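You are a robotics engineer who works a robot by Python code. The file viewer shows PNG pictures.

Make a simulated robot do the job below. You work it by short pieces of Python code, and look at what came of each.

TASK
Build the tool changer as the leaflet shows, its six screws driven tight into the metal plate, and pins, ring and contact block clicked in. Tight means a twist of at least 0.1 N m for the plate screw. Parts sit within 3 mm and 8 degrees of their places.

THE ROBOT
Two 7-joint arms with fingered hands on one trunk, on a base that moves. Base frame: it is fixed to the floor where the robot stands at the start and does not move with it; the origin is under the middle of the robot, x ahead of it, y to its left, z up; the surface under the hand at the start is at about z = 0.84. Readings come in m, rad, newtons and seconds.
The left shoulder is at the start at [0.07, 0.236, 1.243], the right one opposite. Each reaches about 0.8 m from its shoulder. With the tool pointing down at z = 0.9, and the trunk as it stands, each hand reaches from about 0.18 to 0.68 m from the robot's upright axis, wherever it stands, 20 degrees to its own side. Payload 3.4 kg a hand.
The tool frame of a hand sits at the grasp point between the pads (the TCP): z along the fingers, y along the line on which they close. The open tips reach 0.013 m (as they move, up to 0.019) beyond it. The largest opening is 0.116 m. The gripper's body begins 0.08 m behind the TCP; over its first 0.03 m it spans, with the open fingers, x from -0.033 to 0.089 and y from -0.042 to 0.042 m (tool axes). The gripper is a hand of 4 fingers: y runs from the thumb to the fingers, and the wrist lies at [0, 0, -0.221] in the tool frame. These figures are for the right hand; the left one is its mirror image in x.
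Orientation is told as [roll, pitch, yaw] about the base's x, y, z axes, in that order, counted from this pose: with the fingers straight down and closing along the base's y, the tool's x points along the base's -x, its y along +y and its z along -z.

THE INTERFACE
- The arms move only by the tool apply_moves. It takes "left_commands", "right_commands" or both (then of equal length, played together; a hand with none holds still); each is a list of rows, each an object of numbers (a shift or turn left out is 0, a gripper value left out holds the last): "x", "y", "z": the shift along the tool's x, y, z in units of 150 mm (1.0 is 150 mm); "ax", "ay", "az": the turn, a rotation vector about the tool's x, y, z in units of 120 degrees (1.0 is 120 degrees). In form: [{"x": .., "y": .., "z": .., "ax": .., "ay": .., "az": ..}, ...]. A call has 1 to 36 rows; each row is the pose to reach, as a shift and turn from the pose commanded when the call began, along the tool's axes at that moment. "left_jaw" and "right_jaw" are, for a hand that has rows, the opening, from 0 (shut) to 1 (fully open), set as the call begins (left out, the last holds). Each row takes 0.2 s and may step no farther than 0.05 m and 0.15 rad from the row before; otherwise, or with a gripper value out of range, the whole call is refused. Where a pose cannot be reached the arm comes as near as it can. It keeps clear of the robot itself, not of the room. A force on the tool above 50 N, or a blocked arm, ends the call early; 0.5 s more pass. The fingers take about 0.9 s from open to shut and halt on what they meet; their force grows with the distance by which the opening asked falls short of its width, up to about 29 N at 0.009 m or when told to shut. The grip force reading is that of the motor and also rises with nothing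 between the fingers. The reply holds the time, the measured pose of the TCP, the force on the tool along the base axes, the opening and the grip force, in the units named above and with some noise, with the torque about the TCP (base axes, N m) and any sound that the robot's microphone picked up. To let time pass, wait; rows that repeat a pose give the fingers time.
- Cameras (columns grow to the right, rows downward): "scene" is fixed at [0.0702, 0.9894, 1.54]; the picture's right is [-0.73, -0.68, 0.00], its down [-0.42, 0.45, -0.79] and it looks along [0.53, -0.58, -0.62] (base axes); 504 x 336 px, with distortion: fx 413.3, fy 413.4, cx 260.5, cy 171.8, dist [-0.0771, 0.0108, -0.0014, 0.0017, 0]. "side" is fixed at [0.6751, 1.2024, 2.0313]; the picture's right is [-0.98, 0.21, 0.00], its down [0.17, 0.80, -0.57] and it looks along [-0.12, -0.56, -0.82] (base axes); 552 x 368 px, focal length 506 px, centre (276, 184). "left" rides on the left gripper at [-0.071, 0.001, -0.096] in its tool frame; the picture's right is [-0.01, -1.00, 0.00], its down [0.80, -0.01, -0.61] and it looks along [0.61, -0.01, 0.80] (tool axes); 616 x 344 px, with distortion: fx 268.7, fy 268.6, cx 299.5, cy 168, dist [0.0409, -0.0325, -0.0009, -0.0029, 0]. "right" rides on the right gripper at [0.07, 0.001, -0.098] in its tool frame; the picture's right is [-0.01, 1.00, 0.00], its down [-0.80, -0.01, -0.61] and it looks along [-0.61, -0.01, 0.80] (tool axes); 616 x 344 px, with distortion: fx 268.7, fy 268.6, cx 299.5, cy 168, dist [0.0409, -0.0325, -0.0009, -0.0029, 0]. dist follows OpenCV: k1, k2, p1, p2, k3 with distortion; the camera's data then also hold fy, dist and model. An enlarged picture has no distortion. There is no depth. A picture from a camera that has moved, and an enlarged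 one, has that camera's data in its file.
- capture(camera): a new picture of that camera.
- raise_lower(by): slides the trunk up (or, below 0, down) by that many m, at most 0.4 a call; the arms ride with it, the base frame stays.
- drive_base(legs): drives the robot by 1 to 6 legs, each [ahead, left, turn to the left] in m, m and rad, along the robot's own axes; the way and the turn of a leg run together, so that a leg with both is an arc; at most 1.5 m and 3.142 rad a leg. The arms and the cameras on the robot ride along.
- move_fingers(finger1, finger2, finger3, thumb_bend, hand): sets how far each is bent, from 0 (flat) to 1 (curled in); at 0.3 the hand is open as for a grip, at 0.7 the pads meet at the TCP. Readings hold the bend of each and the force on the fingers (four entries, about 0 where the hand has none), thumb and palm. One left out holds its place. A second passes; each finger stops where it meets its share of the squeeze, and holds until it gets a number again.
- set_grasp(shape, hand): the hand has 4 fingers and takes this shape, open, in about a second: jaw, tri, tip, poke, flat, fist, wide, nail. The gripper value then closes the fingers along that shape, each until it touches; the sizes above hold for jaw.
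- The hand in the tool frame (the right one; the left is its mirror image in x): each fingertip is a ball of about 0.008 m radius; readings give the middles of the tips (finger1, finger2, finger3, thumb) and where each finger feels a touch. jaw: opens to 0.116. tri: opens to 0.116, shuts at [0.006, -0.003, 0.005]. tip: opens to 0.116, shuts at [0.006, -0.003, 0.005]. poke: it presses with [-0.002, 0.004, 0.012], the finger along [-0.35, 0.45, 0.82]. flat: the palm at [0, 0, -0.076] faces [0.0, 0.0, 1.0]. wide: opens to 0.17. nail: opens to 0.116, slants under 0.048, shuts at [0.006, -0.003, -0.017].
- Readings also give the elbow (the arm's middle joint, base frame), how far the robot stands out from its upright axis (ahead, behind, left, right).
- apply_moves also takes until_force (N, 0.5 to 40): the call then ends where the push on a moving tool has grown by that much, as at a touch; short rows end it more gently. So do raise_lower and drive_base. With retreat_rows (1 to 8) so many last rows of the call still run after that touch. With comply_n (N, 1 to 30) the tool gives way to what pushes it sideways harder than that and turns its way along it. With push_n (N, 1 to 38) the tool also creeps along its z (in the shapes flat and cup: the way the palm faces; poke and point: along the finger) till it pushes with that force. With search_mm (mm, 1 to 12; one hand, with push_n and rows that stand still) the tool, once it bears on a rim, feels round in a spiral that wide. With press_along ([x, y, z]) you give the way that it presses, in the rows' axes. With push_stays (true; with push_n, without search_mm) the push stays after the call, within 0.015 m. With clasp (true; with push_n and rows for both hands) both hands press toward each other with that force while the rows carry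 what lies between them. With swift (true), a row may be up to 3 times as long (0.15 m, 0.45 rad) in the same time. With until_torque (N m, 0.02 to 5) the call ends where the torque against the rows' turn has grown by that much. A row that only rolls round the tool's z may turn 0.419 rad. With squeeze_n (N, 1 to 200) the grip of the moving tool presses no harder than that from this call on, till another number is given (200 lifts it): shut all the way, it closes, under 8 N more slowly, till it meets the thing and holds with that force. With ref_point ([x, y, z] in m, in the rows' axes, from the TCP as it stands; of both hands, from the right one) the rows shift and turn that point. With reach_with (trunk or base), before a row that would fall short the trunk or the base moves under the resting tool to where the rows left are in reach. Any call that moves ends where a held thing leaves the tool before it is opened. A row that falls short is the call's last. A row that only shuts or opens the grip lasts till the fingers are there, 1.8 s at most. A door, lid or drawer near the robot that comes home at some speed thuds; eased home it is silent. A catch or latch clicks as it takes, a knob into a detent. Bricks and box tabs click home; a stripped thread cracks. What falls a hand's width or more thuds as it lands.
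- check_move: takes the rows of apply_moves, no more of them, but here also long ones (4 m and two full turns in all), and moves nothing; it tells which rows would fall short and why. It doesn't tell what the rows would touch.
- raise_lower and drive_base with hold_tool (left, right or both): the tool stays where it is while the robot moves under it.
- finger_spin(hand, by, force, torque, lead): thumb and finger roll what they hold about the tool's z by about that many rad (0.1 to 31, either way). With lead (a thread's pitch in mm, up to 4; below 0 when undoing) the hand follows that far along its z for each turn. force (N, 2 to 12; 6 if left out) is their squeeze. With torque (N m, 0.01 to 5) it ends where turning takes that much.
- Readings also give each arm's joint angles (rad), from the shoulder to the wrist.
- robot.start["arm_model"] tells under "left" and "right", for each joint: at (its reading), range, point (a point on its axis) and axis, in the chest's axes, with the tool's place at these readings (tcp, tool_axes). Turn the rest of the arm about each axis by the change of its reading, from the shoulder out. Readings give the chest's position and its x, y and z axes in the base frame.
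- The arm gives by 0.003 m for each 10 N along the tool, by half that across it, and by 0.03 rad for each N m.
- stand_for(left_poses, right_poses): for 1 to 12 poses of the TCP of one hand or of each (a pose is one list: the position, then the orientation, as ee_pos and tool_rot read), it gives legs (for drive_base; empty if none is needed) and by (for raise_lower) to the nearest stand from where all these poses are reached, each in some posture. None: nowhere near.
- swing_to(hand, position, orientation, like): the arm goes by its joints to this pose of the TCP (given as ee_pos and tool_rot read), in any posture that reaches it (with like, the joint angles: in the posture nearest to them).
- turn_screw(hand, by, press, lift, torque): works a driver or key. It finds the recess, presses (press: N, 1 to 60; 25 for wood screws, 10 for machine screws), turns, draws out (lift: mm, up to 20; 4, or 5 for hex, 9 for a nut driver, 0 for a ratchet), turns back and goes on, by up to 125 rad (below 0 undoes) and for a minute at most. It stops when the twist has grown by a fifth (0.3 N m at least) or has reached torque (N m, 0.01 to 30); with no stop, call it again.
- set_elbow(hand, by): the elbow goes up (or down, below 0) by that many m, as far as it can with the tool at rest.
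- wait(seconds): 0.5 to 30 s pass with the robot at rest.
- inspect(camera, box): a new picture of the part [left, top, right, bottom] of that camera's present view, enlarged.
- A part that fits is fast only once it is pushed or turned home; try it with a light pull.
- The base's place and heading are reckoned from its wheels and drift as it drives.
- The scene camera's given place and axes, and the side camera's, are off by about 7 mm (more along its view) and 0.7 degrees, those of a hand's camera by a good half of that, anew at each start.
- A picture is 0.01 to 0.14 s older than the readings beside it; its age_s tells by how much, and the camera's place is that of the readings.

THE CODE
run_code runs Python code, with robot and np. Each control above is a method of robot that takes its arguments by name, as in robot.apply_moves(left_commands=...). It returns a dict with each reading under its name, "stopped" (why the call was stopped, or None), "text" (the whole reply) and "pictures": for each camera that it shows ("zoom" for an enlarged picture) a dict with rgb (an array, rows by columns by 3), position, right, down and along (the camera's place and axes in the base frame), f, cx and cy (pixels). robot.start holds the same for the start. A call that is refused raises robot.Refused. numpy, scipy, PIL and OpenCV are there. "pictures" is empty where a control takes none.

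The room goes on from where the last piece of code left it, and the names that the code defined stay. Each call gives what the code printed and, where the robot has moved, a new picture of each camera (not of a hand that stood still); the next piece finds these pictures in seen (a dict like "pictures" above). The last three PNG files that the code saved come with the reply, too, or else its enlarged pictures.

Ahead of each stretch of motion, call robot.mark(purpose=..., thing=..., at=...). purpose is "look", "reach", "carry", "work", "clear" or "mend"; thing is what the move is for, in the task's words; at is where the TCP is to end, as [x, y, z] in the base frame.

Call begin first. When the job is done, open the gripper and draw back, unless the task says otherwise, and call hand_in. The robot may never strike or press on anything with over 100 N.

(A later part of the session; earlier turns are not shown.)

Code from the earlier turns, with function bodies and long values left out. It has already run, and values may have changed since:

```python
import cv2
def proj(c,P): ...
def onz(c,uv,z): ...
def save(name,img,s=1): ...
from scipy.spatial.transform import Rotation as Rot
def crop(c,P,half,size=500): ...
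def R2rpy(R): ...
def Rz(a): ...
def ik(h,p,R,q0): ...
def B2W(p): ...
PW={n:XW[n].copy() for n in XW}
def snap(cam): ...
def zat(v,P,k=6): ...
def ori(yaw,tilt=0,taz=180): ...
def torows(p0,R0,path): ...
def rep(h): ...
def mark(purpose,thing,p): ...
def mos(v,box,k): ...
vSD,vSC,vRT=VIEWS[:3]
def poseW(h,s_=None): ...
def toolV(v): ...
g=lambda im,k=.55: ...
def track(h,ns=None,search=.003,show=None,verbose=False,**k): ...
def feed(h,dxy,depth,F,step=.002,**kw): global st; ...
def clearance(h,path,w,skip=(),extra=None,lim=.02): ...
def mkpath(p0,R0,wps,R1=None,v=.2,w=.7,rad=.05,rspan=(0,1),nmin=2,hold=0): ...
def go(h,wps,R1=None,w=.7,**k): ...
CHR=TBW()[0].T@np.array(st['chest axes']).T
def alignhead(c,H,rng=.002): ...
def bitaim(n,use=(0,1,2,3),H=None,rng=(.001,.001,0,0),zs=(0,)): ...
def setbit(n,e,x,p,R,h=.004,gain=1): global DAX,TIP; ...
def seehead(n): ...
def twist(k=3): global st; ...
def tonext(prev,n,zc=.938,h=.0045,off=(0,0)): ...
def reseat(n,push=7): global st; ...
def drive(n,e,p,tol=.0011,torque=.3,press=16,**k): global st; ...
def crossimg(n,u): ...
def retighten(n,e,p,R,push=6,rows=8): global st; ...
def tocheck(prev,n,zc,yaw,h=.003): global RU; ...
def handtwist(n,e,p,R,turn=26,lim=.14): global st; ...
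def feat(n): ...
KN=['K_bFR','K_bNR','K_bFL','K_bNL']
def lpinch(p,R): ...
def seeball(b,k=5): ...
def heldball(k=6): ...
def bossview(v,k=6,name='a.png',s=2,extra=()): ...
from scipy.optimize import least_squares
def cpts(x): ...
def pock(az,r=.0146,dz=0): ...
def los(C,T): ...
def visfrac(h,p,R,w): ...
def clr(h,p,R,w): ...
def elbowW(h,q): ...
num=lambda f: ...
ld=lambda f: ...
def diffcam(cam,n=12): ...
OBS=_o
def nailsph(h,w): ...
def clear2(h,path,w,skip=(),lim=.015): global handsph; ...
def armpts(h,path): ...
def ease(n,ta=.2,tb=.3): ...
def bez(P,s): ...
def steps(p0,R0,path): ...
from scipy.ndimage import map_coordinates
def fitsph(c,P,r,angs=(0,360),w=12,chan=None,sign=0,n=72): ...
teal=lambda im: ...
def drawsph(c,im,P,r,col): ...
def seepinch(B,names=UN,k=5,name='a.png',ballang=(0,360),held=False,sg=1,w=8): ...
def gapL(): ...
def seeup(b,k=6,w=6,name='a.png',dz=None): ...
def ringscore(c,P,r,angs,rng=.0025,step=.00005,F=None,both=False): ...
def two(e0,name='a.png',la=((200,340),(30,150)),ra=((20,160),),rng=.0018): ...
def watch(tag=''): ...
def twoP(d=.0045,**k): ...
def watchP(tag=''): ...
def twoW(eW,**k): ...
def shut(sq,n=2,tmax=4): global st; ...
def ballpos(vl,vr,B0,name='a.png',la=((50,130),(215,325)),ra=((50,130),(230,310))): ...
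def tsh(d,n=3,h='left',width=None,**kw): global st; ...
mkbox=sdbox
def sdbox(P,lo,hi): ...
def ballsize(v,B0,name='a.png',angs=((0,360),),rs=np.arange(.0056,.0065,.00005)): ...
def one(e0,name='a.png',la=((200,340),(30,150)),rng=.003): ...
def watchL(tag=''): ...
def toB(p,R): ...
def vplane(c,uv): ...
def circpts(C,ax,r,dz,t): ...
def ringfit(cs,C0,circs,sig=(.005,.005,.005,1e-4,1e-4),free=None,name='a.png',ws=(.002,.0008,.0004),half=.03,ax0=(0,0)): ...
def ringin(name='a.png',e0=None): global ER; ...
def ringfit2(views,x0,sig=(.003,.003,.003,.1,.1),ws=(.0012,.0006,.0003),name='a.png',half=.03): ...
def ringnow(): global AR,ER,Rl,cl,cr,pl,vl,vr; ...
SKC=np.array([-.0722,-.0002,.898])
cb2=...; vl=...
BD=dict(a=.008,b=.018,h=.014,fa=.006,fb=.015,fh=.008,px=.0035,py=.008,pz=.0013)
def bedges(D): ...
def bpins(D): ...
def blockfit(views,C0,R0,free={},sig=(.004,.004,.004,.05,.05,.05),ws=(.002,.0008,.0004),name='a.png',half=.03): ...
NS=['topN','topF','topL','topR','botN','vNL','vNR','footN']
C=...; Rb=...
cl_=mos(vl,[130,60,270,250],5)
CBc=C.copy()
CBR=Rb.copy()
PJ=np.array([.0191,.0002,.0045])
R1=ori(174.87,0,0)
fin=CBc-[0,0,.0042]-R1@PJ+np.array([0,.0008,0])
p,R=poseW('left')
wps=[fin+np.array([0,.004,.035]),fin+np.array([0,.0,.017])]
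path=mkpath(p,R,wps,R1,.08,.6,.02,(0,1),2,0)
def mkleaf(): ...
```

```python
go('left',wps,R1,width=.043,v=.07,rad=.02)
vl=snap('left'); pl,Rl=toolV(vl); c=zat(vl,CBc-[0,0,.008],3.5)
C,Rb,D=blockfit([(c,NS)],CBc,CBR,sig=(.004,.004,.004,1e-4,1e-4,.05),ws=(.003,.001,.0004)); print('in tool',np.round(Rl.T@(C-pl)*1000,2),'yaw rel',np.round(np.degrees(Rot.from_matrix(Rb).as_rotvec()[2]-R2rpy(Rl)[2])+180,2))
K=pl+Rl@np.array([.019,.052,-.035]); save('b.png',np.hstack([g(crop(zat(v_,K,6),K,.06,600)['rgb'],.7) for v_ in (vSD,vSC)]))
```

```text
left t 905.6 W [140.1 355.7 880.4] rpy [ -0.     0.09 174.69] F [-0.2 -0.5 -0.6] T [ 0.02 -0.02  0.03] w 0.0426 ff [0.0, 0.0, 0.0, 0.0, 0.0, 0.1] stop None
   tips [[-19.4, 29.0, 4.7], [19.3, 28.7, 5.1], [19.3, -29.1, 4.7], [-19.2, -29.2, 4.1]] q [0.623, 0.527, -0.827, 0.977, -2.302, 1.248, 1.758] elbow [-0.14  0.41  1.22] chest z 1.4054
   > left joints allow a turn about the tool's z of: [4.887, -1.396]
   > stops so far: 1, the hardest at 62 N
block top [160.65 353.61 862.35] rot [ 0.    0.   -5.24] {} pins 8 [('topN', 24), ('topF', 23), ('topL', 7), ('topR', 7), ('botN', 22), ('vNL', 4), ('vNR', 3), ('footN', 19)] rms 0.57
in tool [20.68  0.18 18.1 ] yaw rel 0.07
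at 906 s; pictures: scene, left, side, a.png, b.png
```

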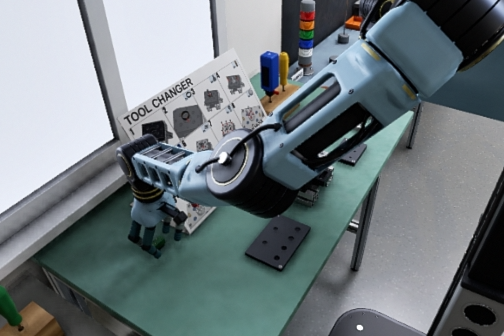

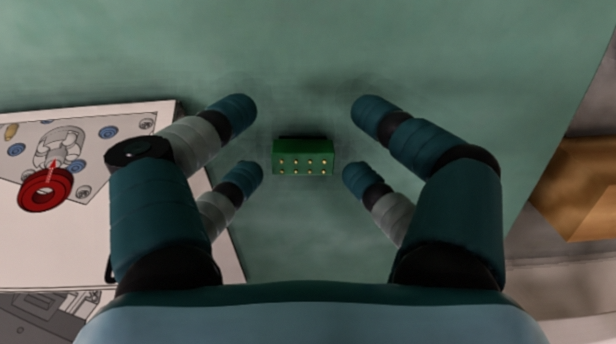

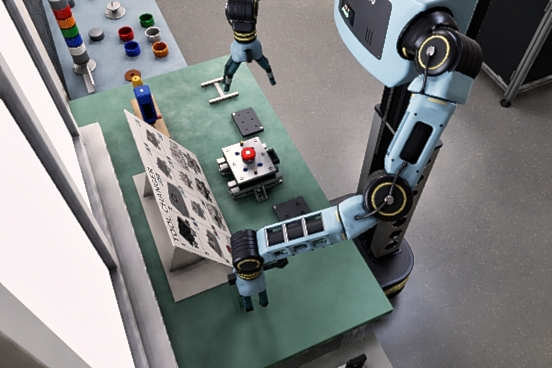

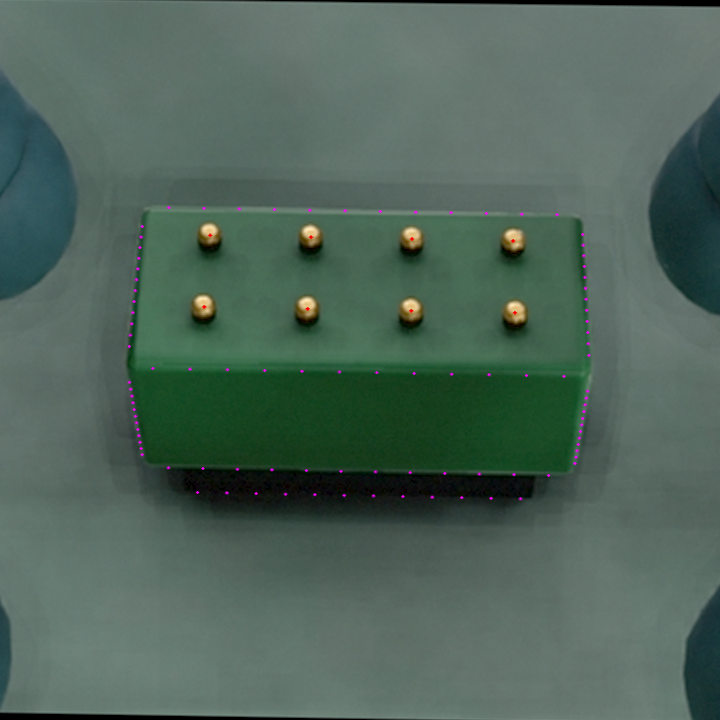

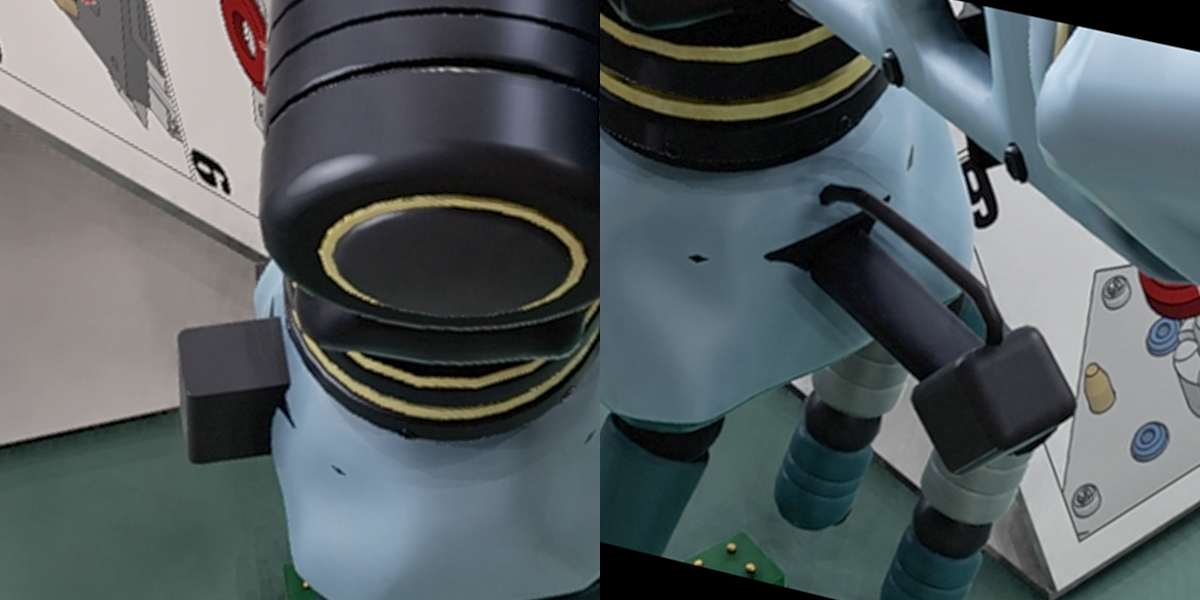

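```python
rows=[dict(x=1.5*a/150,y=0.,z=17.5*k/150) for a,k in ((.4,.12),(.8,.4),(1,.7),(1,.92),(1,1))]
st=robot.apply_moves(left_commands=rows,until_force=3); rep('left')
vl=snap('left'); pl,Rl=toolV(vl); c=zat(vl,C-[0,0,.008],3.5)
C,Rb,D=blockfit([(c,NS)],C,Rb,sig=(.004,.004,.004,1e-4,1e-4,.05),ws=(.003,.001,.0004)); e=Rl.T@(C-pl); print('in tool',np.round(e*1000,2))
```

```text
left t 907.0 W [140.9 355.6 861.7] rpy [  0.12   0.04 174.73] F [-0.3 -0.2 -0.1] T [-0.03  0.02  0.01] w 0.043 ff [0.0, 0.1, 0.0, 0.0, 0.0, 0.0] stop None
   tips [[-19.4, 29.0, 4.7], [18.9, 30.5, 5.1], [19.3, -29.1, 4.7], [-19.2, -29.2, 4.1]] q [0.646, 0.471, -0.838, 0.848, -2.306, 1.187, 1.71] elbow [-0.13  0.4   1.21] chest z 1.4054
   > left joints allow a turn about the tool's z of: [4.712, -1.396]
   > stops so far: 1, the hardest at 62 N
block top [158.71 353.15 862.27] rot [ 0.    0.   -5.13] {} pins 8 [('topN', 27), ('topF', 25), ('topL', 6), ('topR', 7), ('botN', 25), ('vNL', 5), ('vNR', 5), ('footN', 17)] rms 0.65
in tool [17.97  0.78 -0.61]
at 907 s; pictures: scene, left, side, a.png
```

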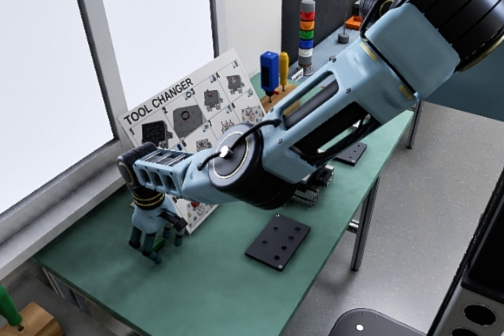

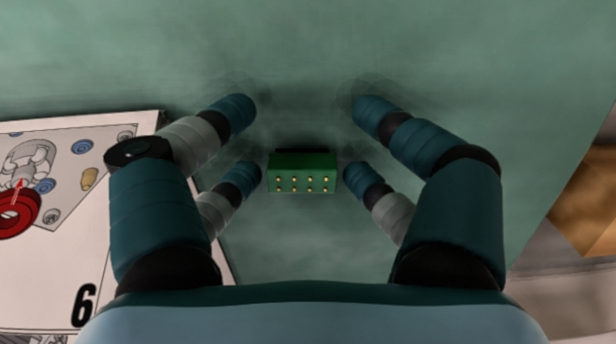

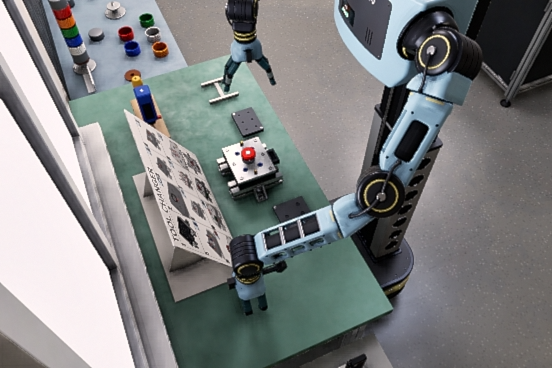

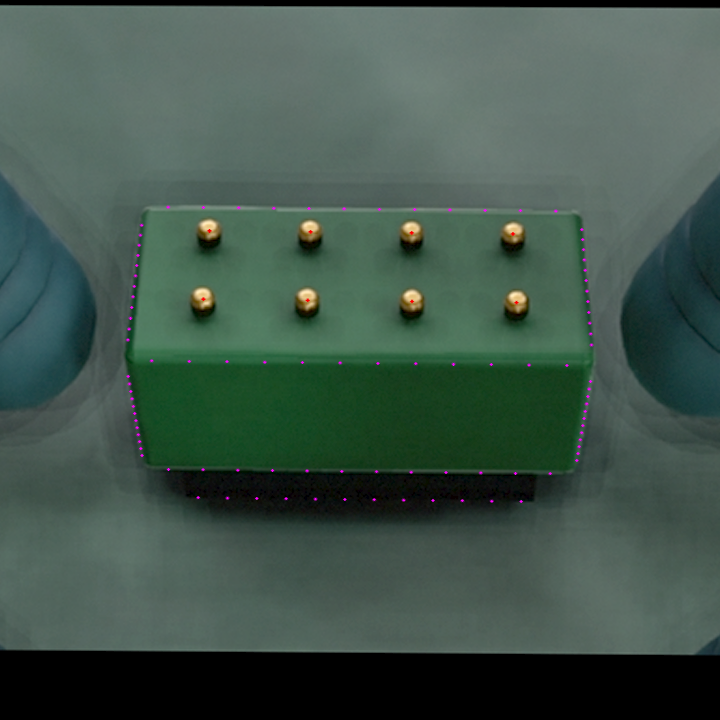

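```python
tsh([-.0009,.0003,-.0007],2)
shut(22,n=2,tmax=3)
def blockin(name='a.png',ns=NS):
    global EB,RBt,vl,pl,Rl
    vl=snap('left'); pl,Rl=toolV(vl); C0=pl+Rl@EB; c=zat(vl,C0-[0,0,.008],3.5)
    C,Rb,D=blockfit([(c,ns)],C0,Rl@RBt,sig=(.003,.003,.003,.05,.05,.05),ws=(.002,.001,.0004),name=name); EB=Rl.T@(C-pl); RBt=Rl.T@Rb; print('in tool',np.round(EB*1000,2)); return C,Rb
EB=np.array([.019,.0003,0]); RBt=Rl.T@Rb
C,Rb=blockin(ns=['topN','topF','botN','footN'])
```

```text
left t 907.6 W [141.3 354.5 861.9] rpy [  0.03   0.18 174.77] F [-0.7  0.4  0.5] T [-0.01  0.02  0.01] w 0.043 ff [0.0, 0.0, 0.1, 0.1, 0.1, 0.0] stop None
   tips [[-19.4, 29.0, 4.7], [18.9, 30.5, 5.1], [19.3, -29.1, 4.7], [-19.2, -29.2, 4.1]] q [0.641, 0.475, -0.838, 0.862, -2.307, 1.19, 1.717] elbow [-0.13  0.4   1.21] chest z 1.4054
   > left joints allow a turn about the tool's z of: [4.712, -1.396]
   > stops so far: 1, the hardest at 62 N
left t 913.0 W [141.  354.5 861.8] rpy [  0.05   0.15 174.79] F [ 0.9 -0.   0.2] T [-0.04  0.02  0.02] w 0.0074 ff [0.0, 18.7, 18.8, 0.0, 0.0, 0.0] stop None
   tips [[-18.1, 5.3, 4.7], [19.0, 22.8, 4.0], [17.9, -22.6, 3.1], [-19.6, -3.8, 3.5]] q [0.641, 0.475, -0.838, 0.862, -2.307, 1.19, 1.717] elbow [-0.13  0.4   1.21] chest z 1.4054
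   > left_mean force: [0.01, 0.08, -0.09]
   > left_touch: [-, [0.0193, 0.0181, 0.0038], [0.0193, -0.018, 0.0035], -]
   > right_mean force: [-0.16, -0.03, -0.03]
   > left joints allow a turn about the tool's z of: [4.712, -1.396]
   > stops so far: 1, the hardest at 62 N
left t 913.0 W [141.  354.5 861.8] rpy [  0.05   0.15 174.79] F [ 0.9 -0.   0.2] T [-0.04  0.02  0.02] w 0.0074 ff [0.0, 18.7, 18.8, 0.0, 0.0, 0.0] stop None
   tips [[-18.1, 5.3, 4.7], [19.0, 22.8, 4.0], [17.9, -22.6, 3.1], [-19.6, -3.8, 3.5]] q [0.641, 0.475, -0.838, 0.862, -2.307, 1.19, 1.717] elbow [-0.13  0.4   1.21] chest z 1.4054
   > left_mean force: [0.01, 0.08, -0.09]
   > left_touch: [-, [0.0193, 0.0181, 0.0038], [0.0193, -0.018, 0.0035], -]
   > right_mean force: [-0.16, -0.03, -0.03]
   > left joints allow a turn about the tool's z of: [4.712, -1.396]
   > stops so far: 1, the hardest at 62 N
  motor 22.3
block top [160.16 352.43 861.91] rot [ 1.32  0.84 -4.7 ] {} pins 8 [('topN', 15), ('topF', 25), ('botN', 25), ('footN', 12)] rms 0.72
in tool [19.25  0.35 -0.08]
at 914 s; pictures: scene, left, side, a.png
```

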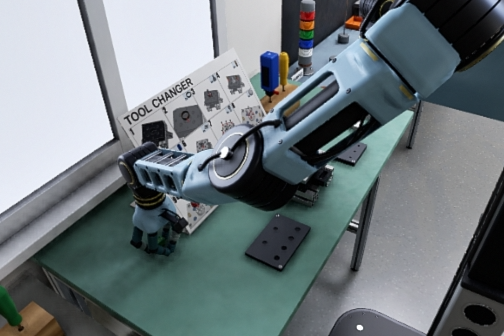

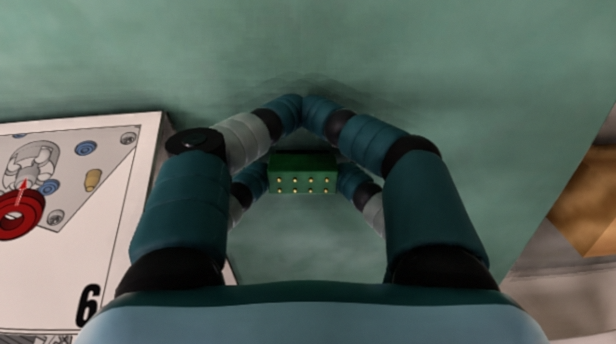

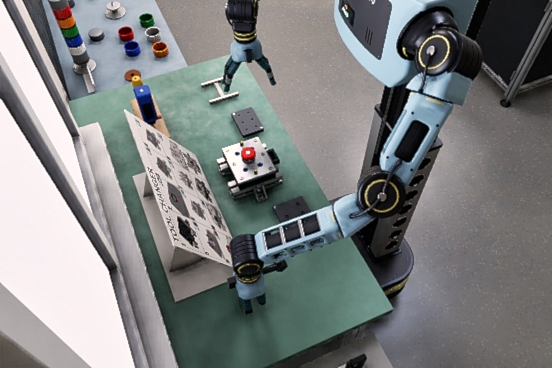

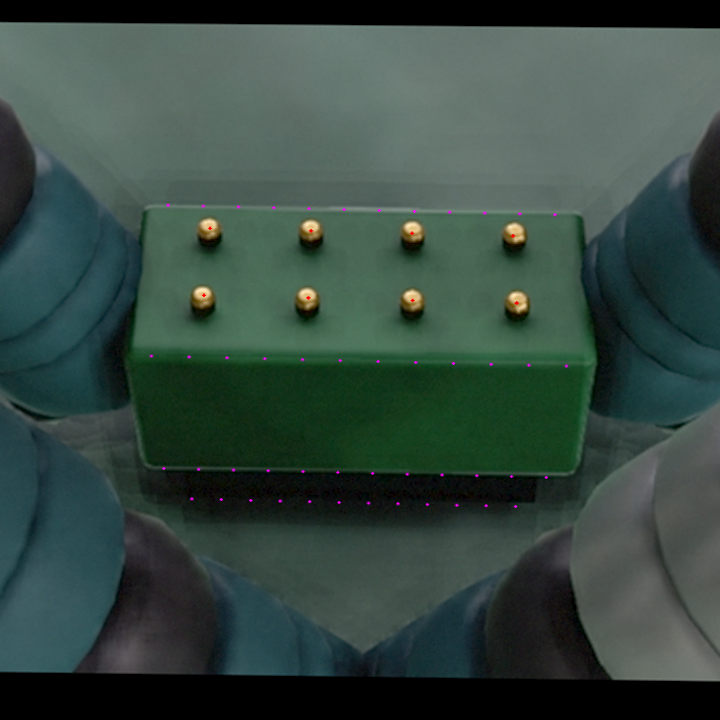

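```python
RBt0=Rl.T@Rz(-5.15); RBref=RBt.copy(); EB0=EB.copy(); refB=zat(vl,C-[0,0,.008],3.5)['rgb'].copy()
p,R=poseW('left'); R1=Rz(-.3)@RBt0.T; tgt=SKC+[0,0,.022+.009]-R1@EB; print(tgt,np.degrees(R2rpy(R1)))
wps=[p+np.array([-.005,.004,.04]),np.array([.03,.30,.955]),np.array([-.088,.07,.96]),tgt+np.array([0,0,.02]),tgt]
path=mkpath(p,R,wps,R1,.16,.6,.035,(.2,.8),2,0)
ex=np.array([[.0192,y_,z_,.008] for y_ in(-.01,0,.01) for z_ in(.007,.014)])
c=clearance('left',path,.03,skip=('cb',),extra=ex,lim=.03); print(len(path),robot.check_move(left_commands=torows(p,R,path+[(tgt-[0,0,.025],R1)]))['text'])
CH=B2W(st['chest position']).copy(); print(np.round(ik('left',CHR.T@(tgt-CH),CHR.T@R1,np.array([.55,0,-1.15,1.4,-2.6,1.6,2.7]))[0],2))
```

```text
[-0.0915  0.0003  0.9289] [  0.0512   0.1472 179.6437]
  clearance {'leaflet': (8.1, 0.0, -35), 'table': (7.8, 0.0, 14), 'fixture': (9.2, 0.97, 14), 'rails': (24.9, 1.0, 14), 'plate': (9.2, 0.97, 14), 'pNL': (19.5, 0.76, 14), 'socket': (6.9, 1.0, 14), 'pNM': (15.7, 0.93, 14), 'pNR': (26.0, 1.0, -6)}
19 every row is in reach
left fingertips at the last pose, as now bent (base frame): [[0.463, 0.312, 0.901], [0.504, 0.303, 0.902], [0.494, 0.348, 0.902], [0.461, 0.321, 0.902]]
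[ 0.4   0.09 -1.28  1.61 -2.73  1.64  2.86]
at 916 s; pictures: scene, side, 6261_zoom.png
```

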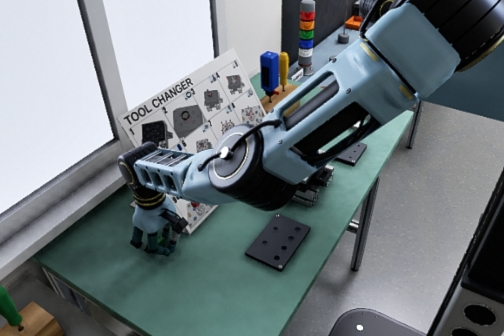

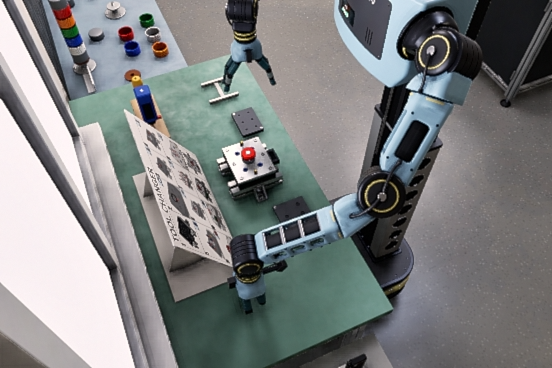

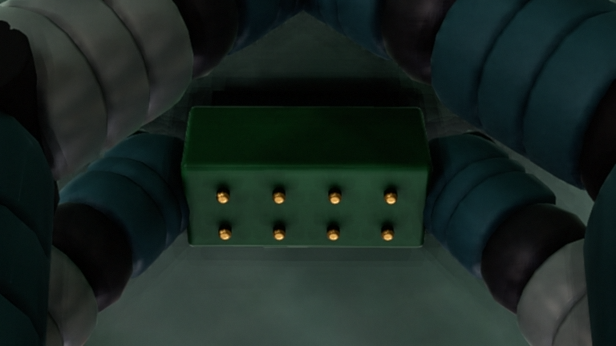

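```python
mark('carry','green contact block',tgt)
go('left',wps,R1,v=.15,w=.6,rad=.035,rspan=(.2,.8))
vr,pr,Rr=track('right',KN); vl,pl,Rl=track('left',KN)
C0=pl+Rl@EB; cl=zat(vl,C0-[0,0,.018],3); cr=zat(vr,C0-[0,0,.018],3.6)
for c,v_,k in ((cl,vl,3),(cr,vr,3.6)): c['rgb']=np.mean([c['rgb']]+[zat(v_,C0-[0,0,.018],k)['rgb'] for i in range(3)],0).astype(np.uint8)
save('b.png',np.hstack([g(crop(c,C0-[0,0,.018],.034,800)['rgb'],.5) for c in (cl,cr)]))
C,Rb,D=blockfit([(cl,['topN','topF','botN'])],C0,Rl@RBt0,sig=(.003,.003,.003,.05,.05,.05),ws=(.002,.001,.0004)); print(np.round(Rl.T@(C-pl)*1000,2))
```

```text
left t 922.0 W [-92.    2.5 928.7] rpy [  0.13  -0.07 179.38] F [-0.5 -0.6 -0.7] T [-0.   -0.02 -0.01] w 0.0075 ff [0.1, 18.8, 18.8, 0.1, 0.0, 0.0] stop None
   tips [[-18.1, 5.3, 4.7], [19.0, 22.8, 4.0], [17.9, -22.6, 3.1], [-19.6, -3.8, 3.5]] q [0.326, 0.073, -1.199, 1.62, -2.808, 1.665, 2.789] elbow [-0.21  0.29  1.15] chest z 1.405
   > left_touch: [-, [0.0191, 0.0181, 0.0043], [0.0191, -0.0182, 0.004], -]
   > left joints allow a turn about the tool's z of: [6.283, -0.175]
   > stops so far: 1, the hardest at 62 N
  seen right 3 [ -77.5  -177.4  1028.96] [-0.1  -7.93 77.6 ] d [-0.3  0.   0.1  0.2  0.6  0.3]
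  seen left 4 [-91.02   2.01 929.67] [  0.15  -0.05 179.41] d [ 1.2 -0.3  1.  -0.5 -0.8  0.2]
block top [-71.98   1.35 929.92] rot [-0.08  1.75 -0.35] {} pins 8 [('topN', 13), ('topF', 22), ('botN', 21)] rms 0.63
[19.04  0.47 -0.27]
at 929 s; pictures: scene, left, side, b.png, a.png
```

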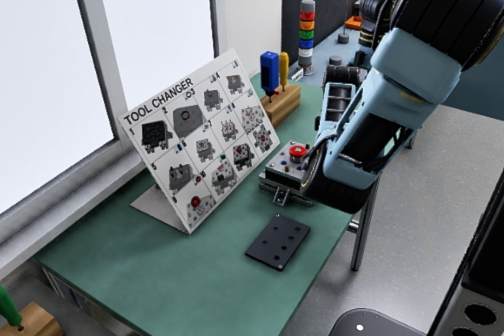

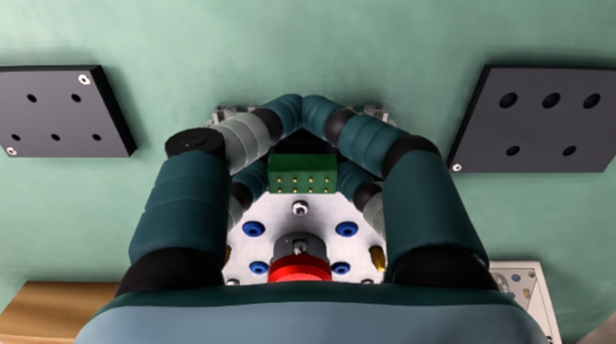

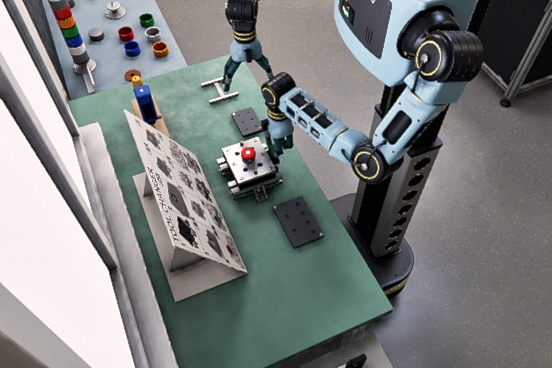

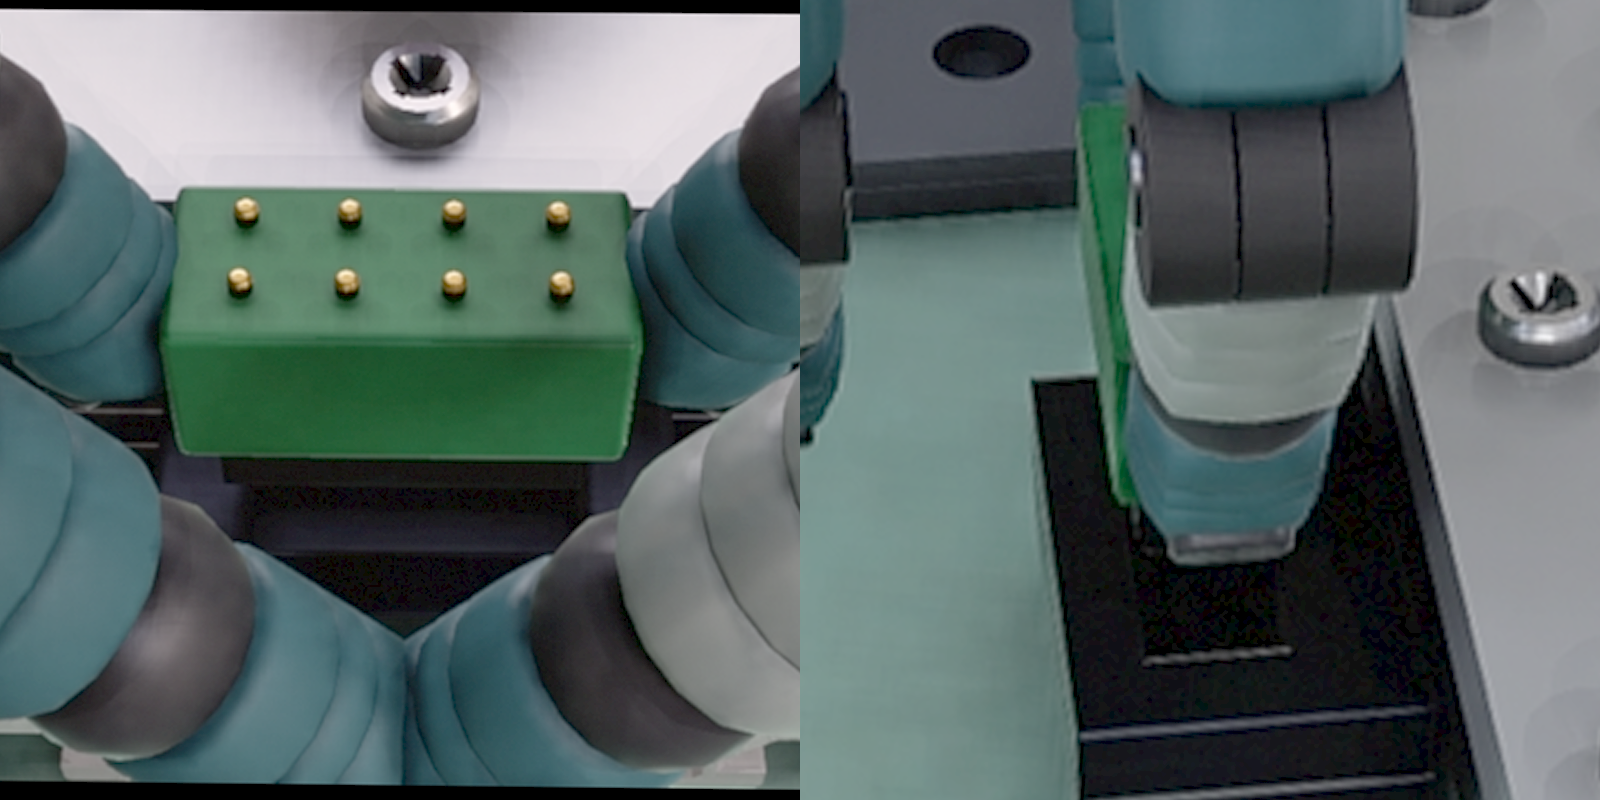

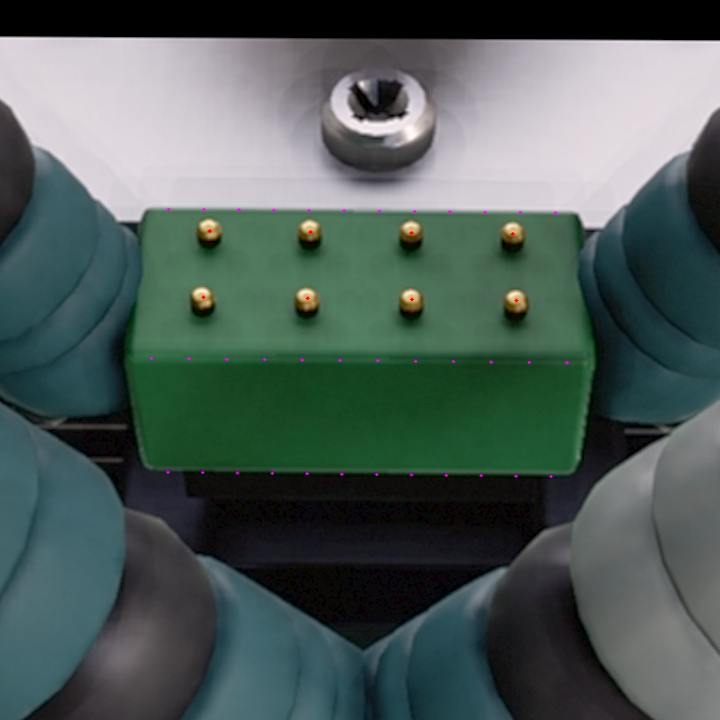

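```python
def sockview(cl,cr,C,Rb,SKc=None,name='a.png',half=.028):
    SKc=SKC if SKc is None else SKc; ims=[]; E=bedges(BD); Rs=Rz(-.3)
    for c in (cl,cr):
        cc=crop(c,(C+SKc)/2-[0,0,.006],half,840); im=g(cc['rgb'],.42)
        def seg(A,B,col):
            for p_ in proj(cc,np.linspace(A,B,10)): cv2.circle(im,tuple(np.round(p_*16).astype(int).tolist()),16,col,-1,cv2.LINE_AA,4)
        for n in ('topN','topL','botN','vNR','vNL','footN','footR','fvNL','fvNR'): seg(C+Rb@E[n][0],C+Rb@E[n][1],(255,0,255))
        for (a0,a1,b) in ((-.0064,.0064,.0156),(-.0126,.0168,.0238)):
            Q=[SKc+Rs@np.array([x_,y_,0]) for x_,y_ in ((a0,-b),(a1,-b),(a1,b),(a0,b))]
            for i in range(4): seg(Q[i],Q[(i+1)%4],(255,255,0))
        ims.append(im)
    save(name,np.hstack(ims))
sockview(cl,cr,pl+Rl@np.array([.01904,.00047,-.0002]),Rl@RBt0)
```

```text
at 929 s; pictures: a.png
```

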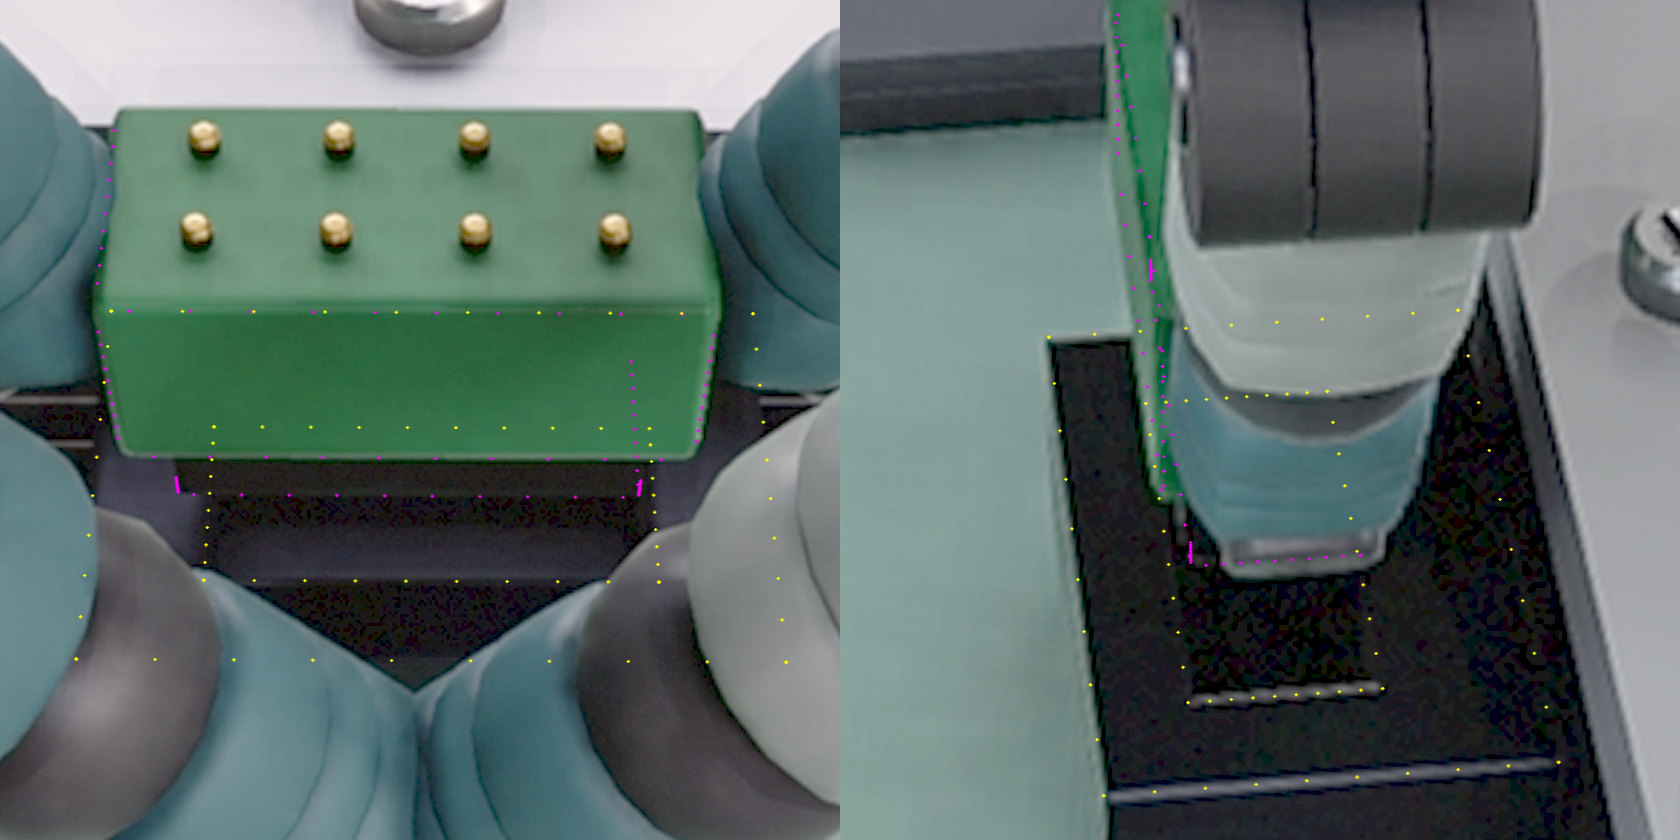

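```python
p,R=poseW('left'); d=np.array([.0005,-.0008,-.0083]); mark('carry','green contact block',p+d)
st=robot.apply_moves(left_commands=torows(p,R,[(p+d*np.array([a,a,b]),R) for a,b in ((.4,.2),(.9,.6),(1,.9),(1,1))]),until_force=3); rep('left')
def sknow():
    global vr,pr,Rr,vl,pl,Rl,cl,cr
    vr=snap('right'); vr['d']=VR0['d'].copy(); vl,pl,Rl=track('left',KN); vr,pr,Rr=track('right',KN)
    C0=pl+Rl@np.array([.01904,.00047,-.0002]); cl=zat(vl,C0-[0,0,.016],3); cr=zat(vr,C0-[0,0,.016],3.6)
    for c,v_,k in ((cl,vl,3),(cr,vr,3.6)): c['rgb']=np.mean([c['rgb']]+[zat(v_,C0-[0,0,.016],k)['rgb'] for i in range(3)],0).astype(np.uint8)
    print('block top',np.round(C0*1000,2)); sockview(cl,cr,C0,Rl@RBt0); return C0
VR0=vr; C0=sknow()
```

```text
left t 932.5 W [-90.3  -0.  921.1] rpy [  0.23  -0.14 179.47] F [ 0.1  0.9 -0. ] T [-0.   -0.01 -0.03] w 0.0075 ff [0.0, 18.8, 18.8, 0.1, 0.1, 0.0] stop None
   tips [[-18.1, 5.3, 4.7], [19.0, 22.8, 4.0], [17.9, -22.6, 3.1], [-19.6, -3.8, 3.5]] q [0.326, 0.063, -1.203, 1.585, -2.812, 1.641, 2.786] elbow [-0.2   0.29  1.15] chest z 1.405
   > left_touch: [-, [0.0196, 0.0183, 0.004], [0.0187, -0.0181, 0.0035], -]
   > left joints allow a turn about the tool's z of: [6.283, -0.175]
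   > stops so far: 1, the hardest at 62 N
  seen left 4 [-89.88   0.09 922.3 ] [  0.21  -0.1  179.45] d [ 0.3  0.1  1.2  0.6 -0.6 -0.4]
  seen right 3 [ -77.51 -177.42 1028.97] [-0.1  -7.91 77.59] d [-0.4  0.   0.   0.1  0.6  0.2]
block top [-70.85  -0.57 922.47]
at 940 s; pictures: scene, left, side, a.png
```

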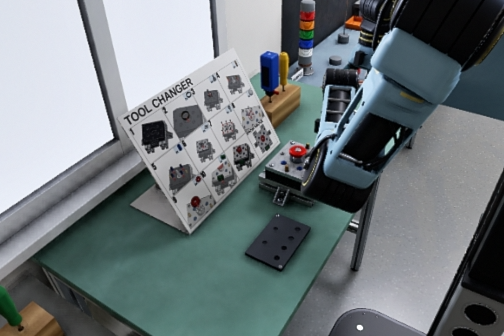

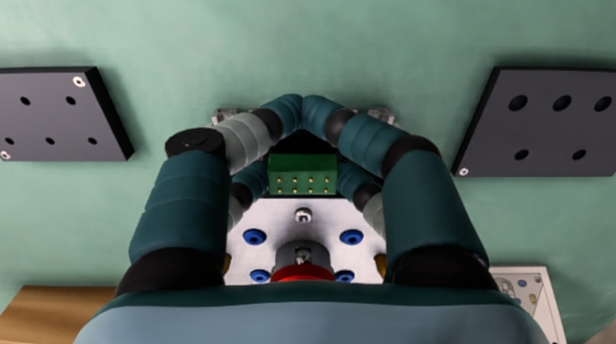

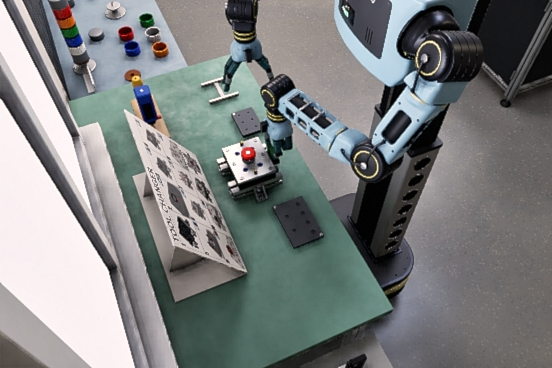

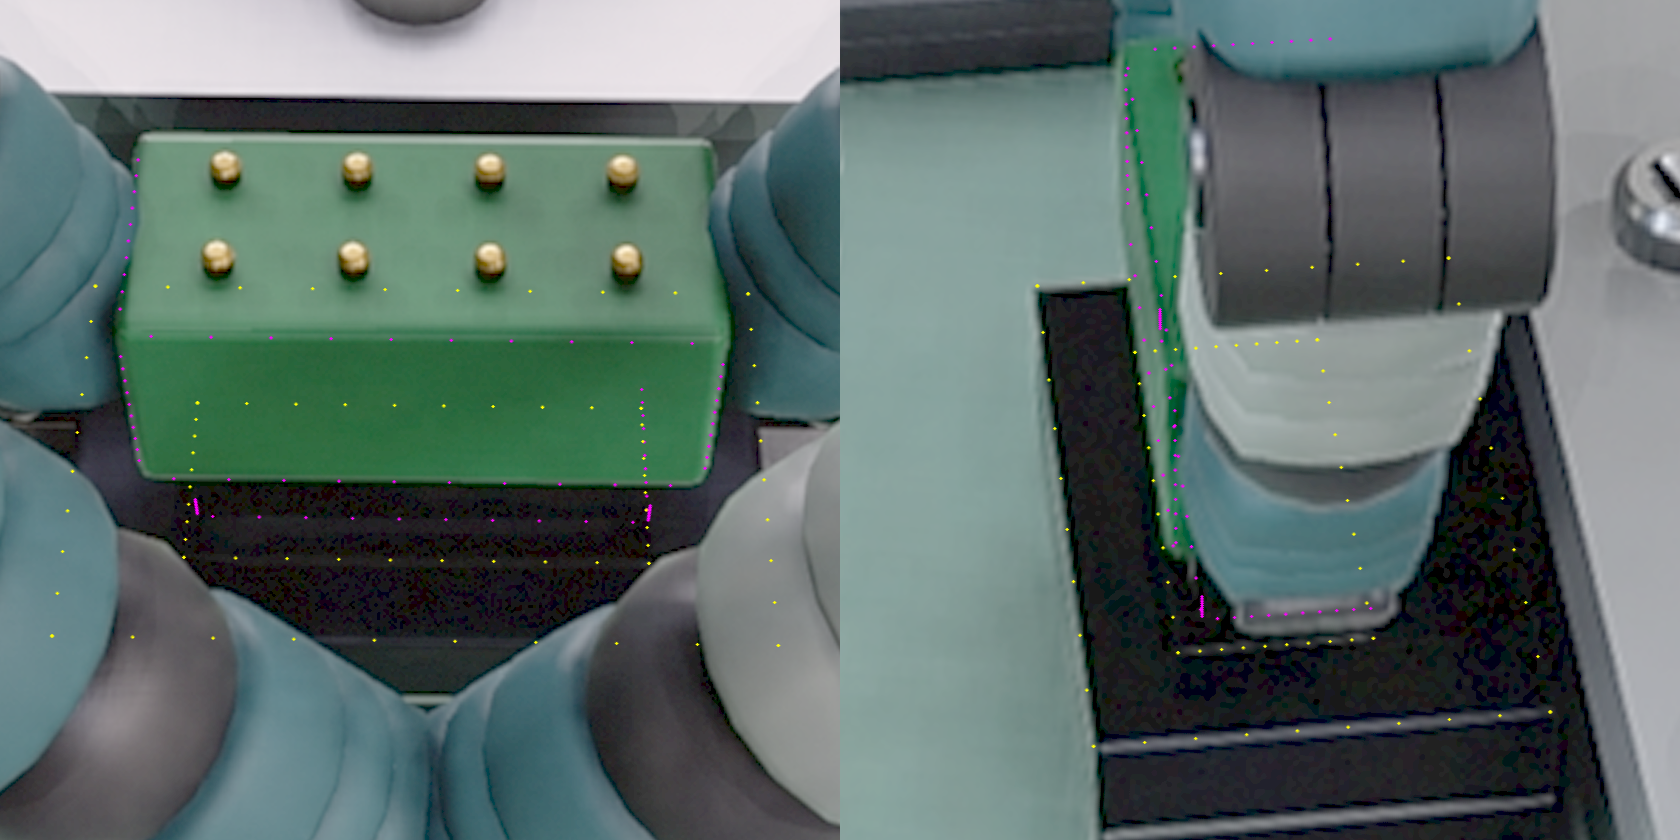

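```python
sknow()
print(poseW('left'))
```

```text
  seen left 4 [-89.88   0.09 922.25] [  0.22  -0.1  179.45] d [ 0.3  0.1  1.1  0.4 -0.5 -0.3]
  seen right 3 [ -77.5  -177.47 1029.  ] [-0.1  -7.91 77.6 ] d [-0.3 -0.   0.  -0.1  0.6  0.4]
block top [-70.84  -0.56 922.41]
(array([-0.0902,  0.0001,  0.9211]), array([[ 1.    , -0.0094, -0.0025],
       [-0.0094, -0.9999, -0.0041],
       [-0.0025,  0.0041, -1.    ]]))
at 950 s; pictures: a.png
```

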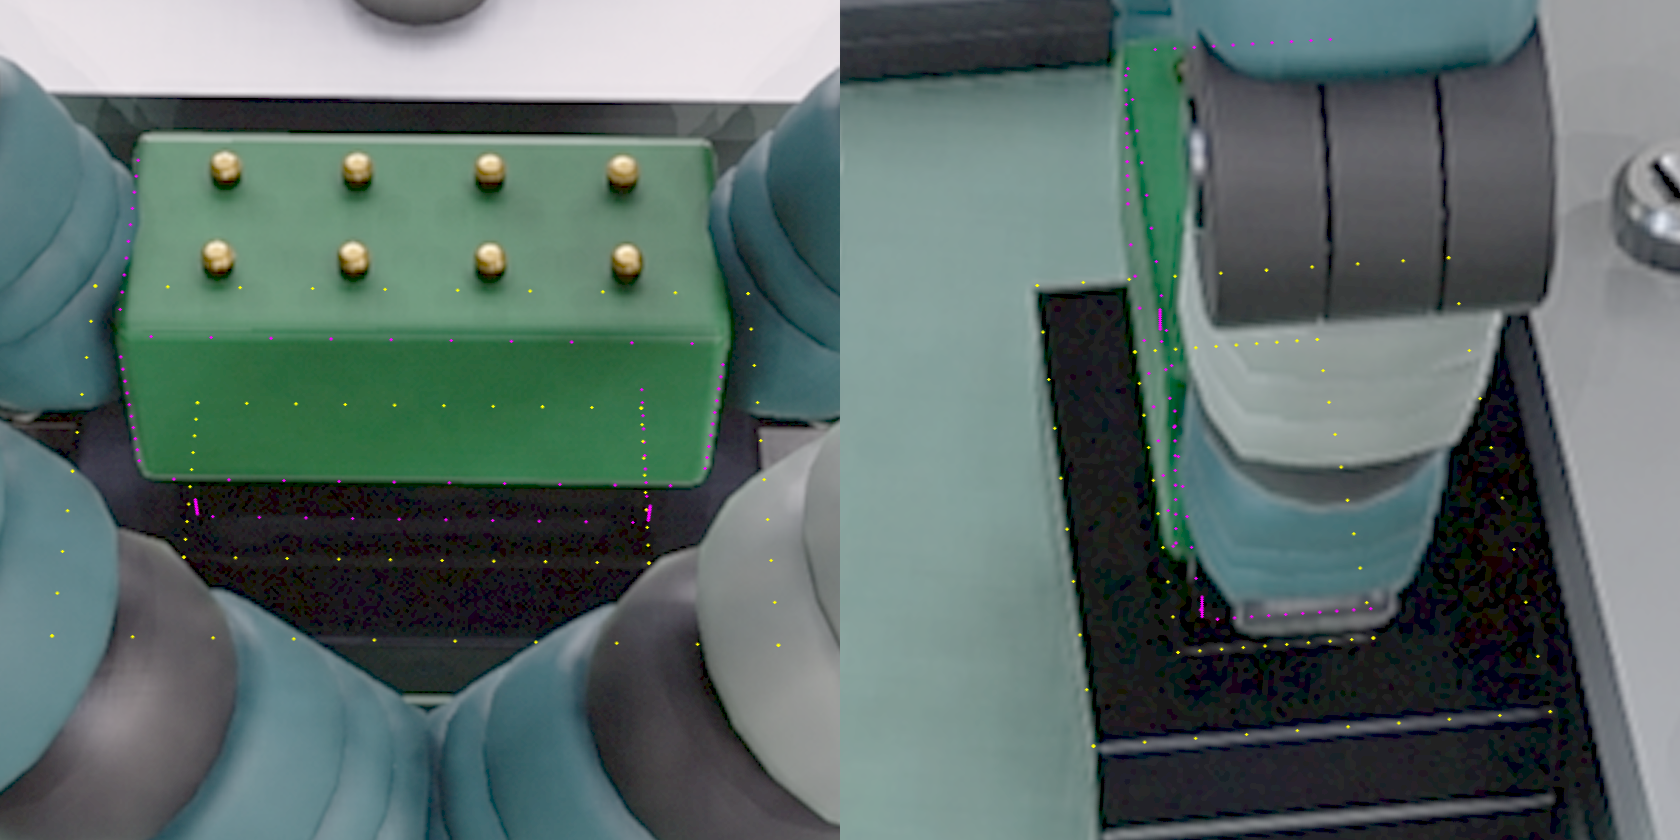

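```python
mark('carry','contact block',np.array([-.0907,.0007,.9125]))
feed('left',[-.0007,.0006],.013,7,step=.0015)
C=sknow()
```

```text
left t 952.4 W [-91.2   0.7 911.2] rpy [  0.17   0.08 179.46] F [1.5 0.4 4.8] T [ 0.03 -0.08  0.03] w 0.0075 ff [0.1, 20.0, 20.4, 0.1, 0.0, 0.1] stop None
   tips [[-18.1, 5.3, 4.7], [19.0, 22.8, 4.0], [17.9, -22.6, 3.1], [-19.6, -3.8, 3.5]] q [0.321, 0.065, -1.21, 1.557, -2.82, 1.607, 2.782] elbow [-0.21  0.29  1.15] chest z 1.405
   > left_touch: [-, [0.0191, 0.0181, 0.0045], [0.0187, -0.0182, 0.0037], -]
   > left joints allow a turn about the tool's z of: [6.283, -0.175]
   > heard: snap
   > stops so far: 1, the hardest at 62 N
  seen left 2 [-90.53   0.59 911.83] [  0.18   0.11 179.47] d [ 0.7  0.   0.6 -0.2 -0.3  0.1]
  seen right 3 [ -77.68 -177.42 1029.07] [-0.09 -7.91 77.55] d [-0.5 -0.1 -0.   0.   0.8 -0.3]
block top [-71.5   -0.06 912.07]
at 960 s; pictures: scene, left, side, a.png
```

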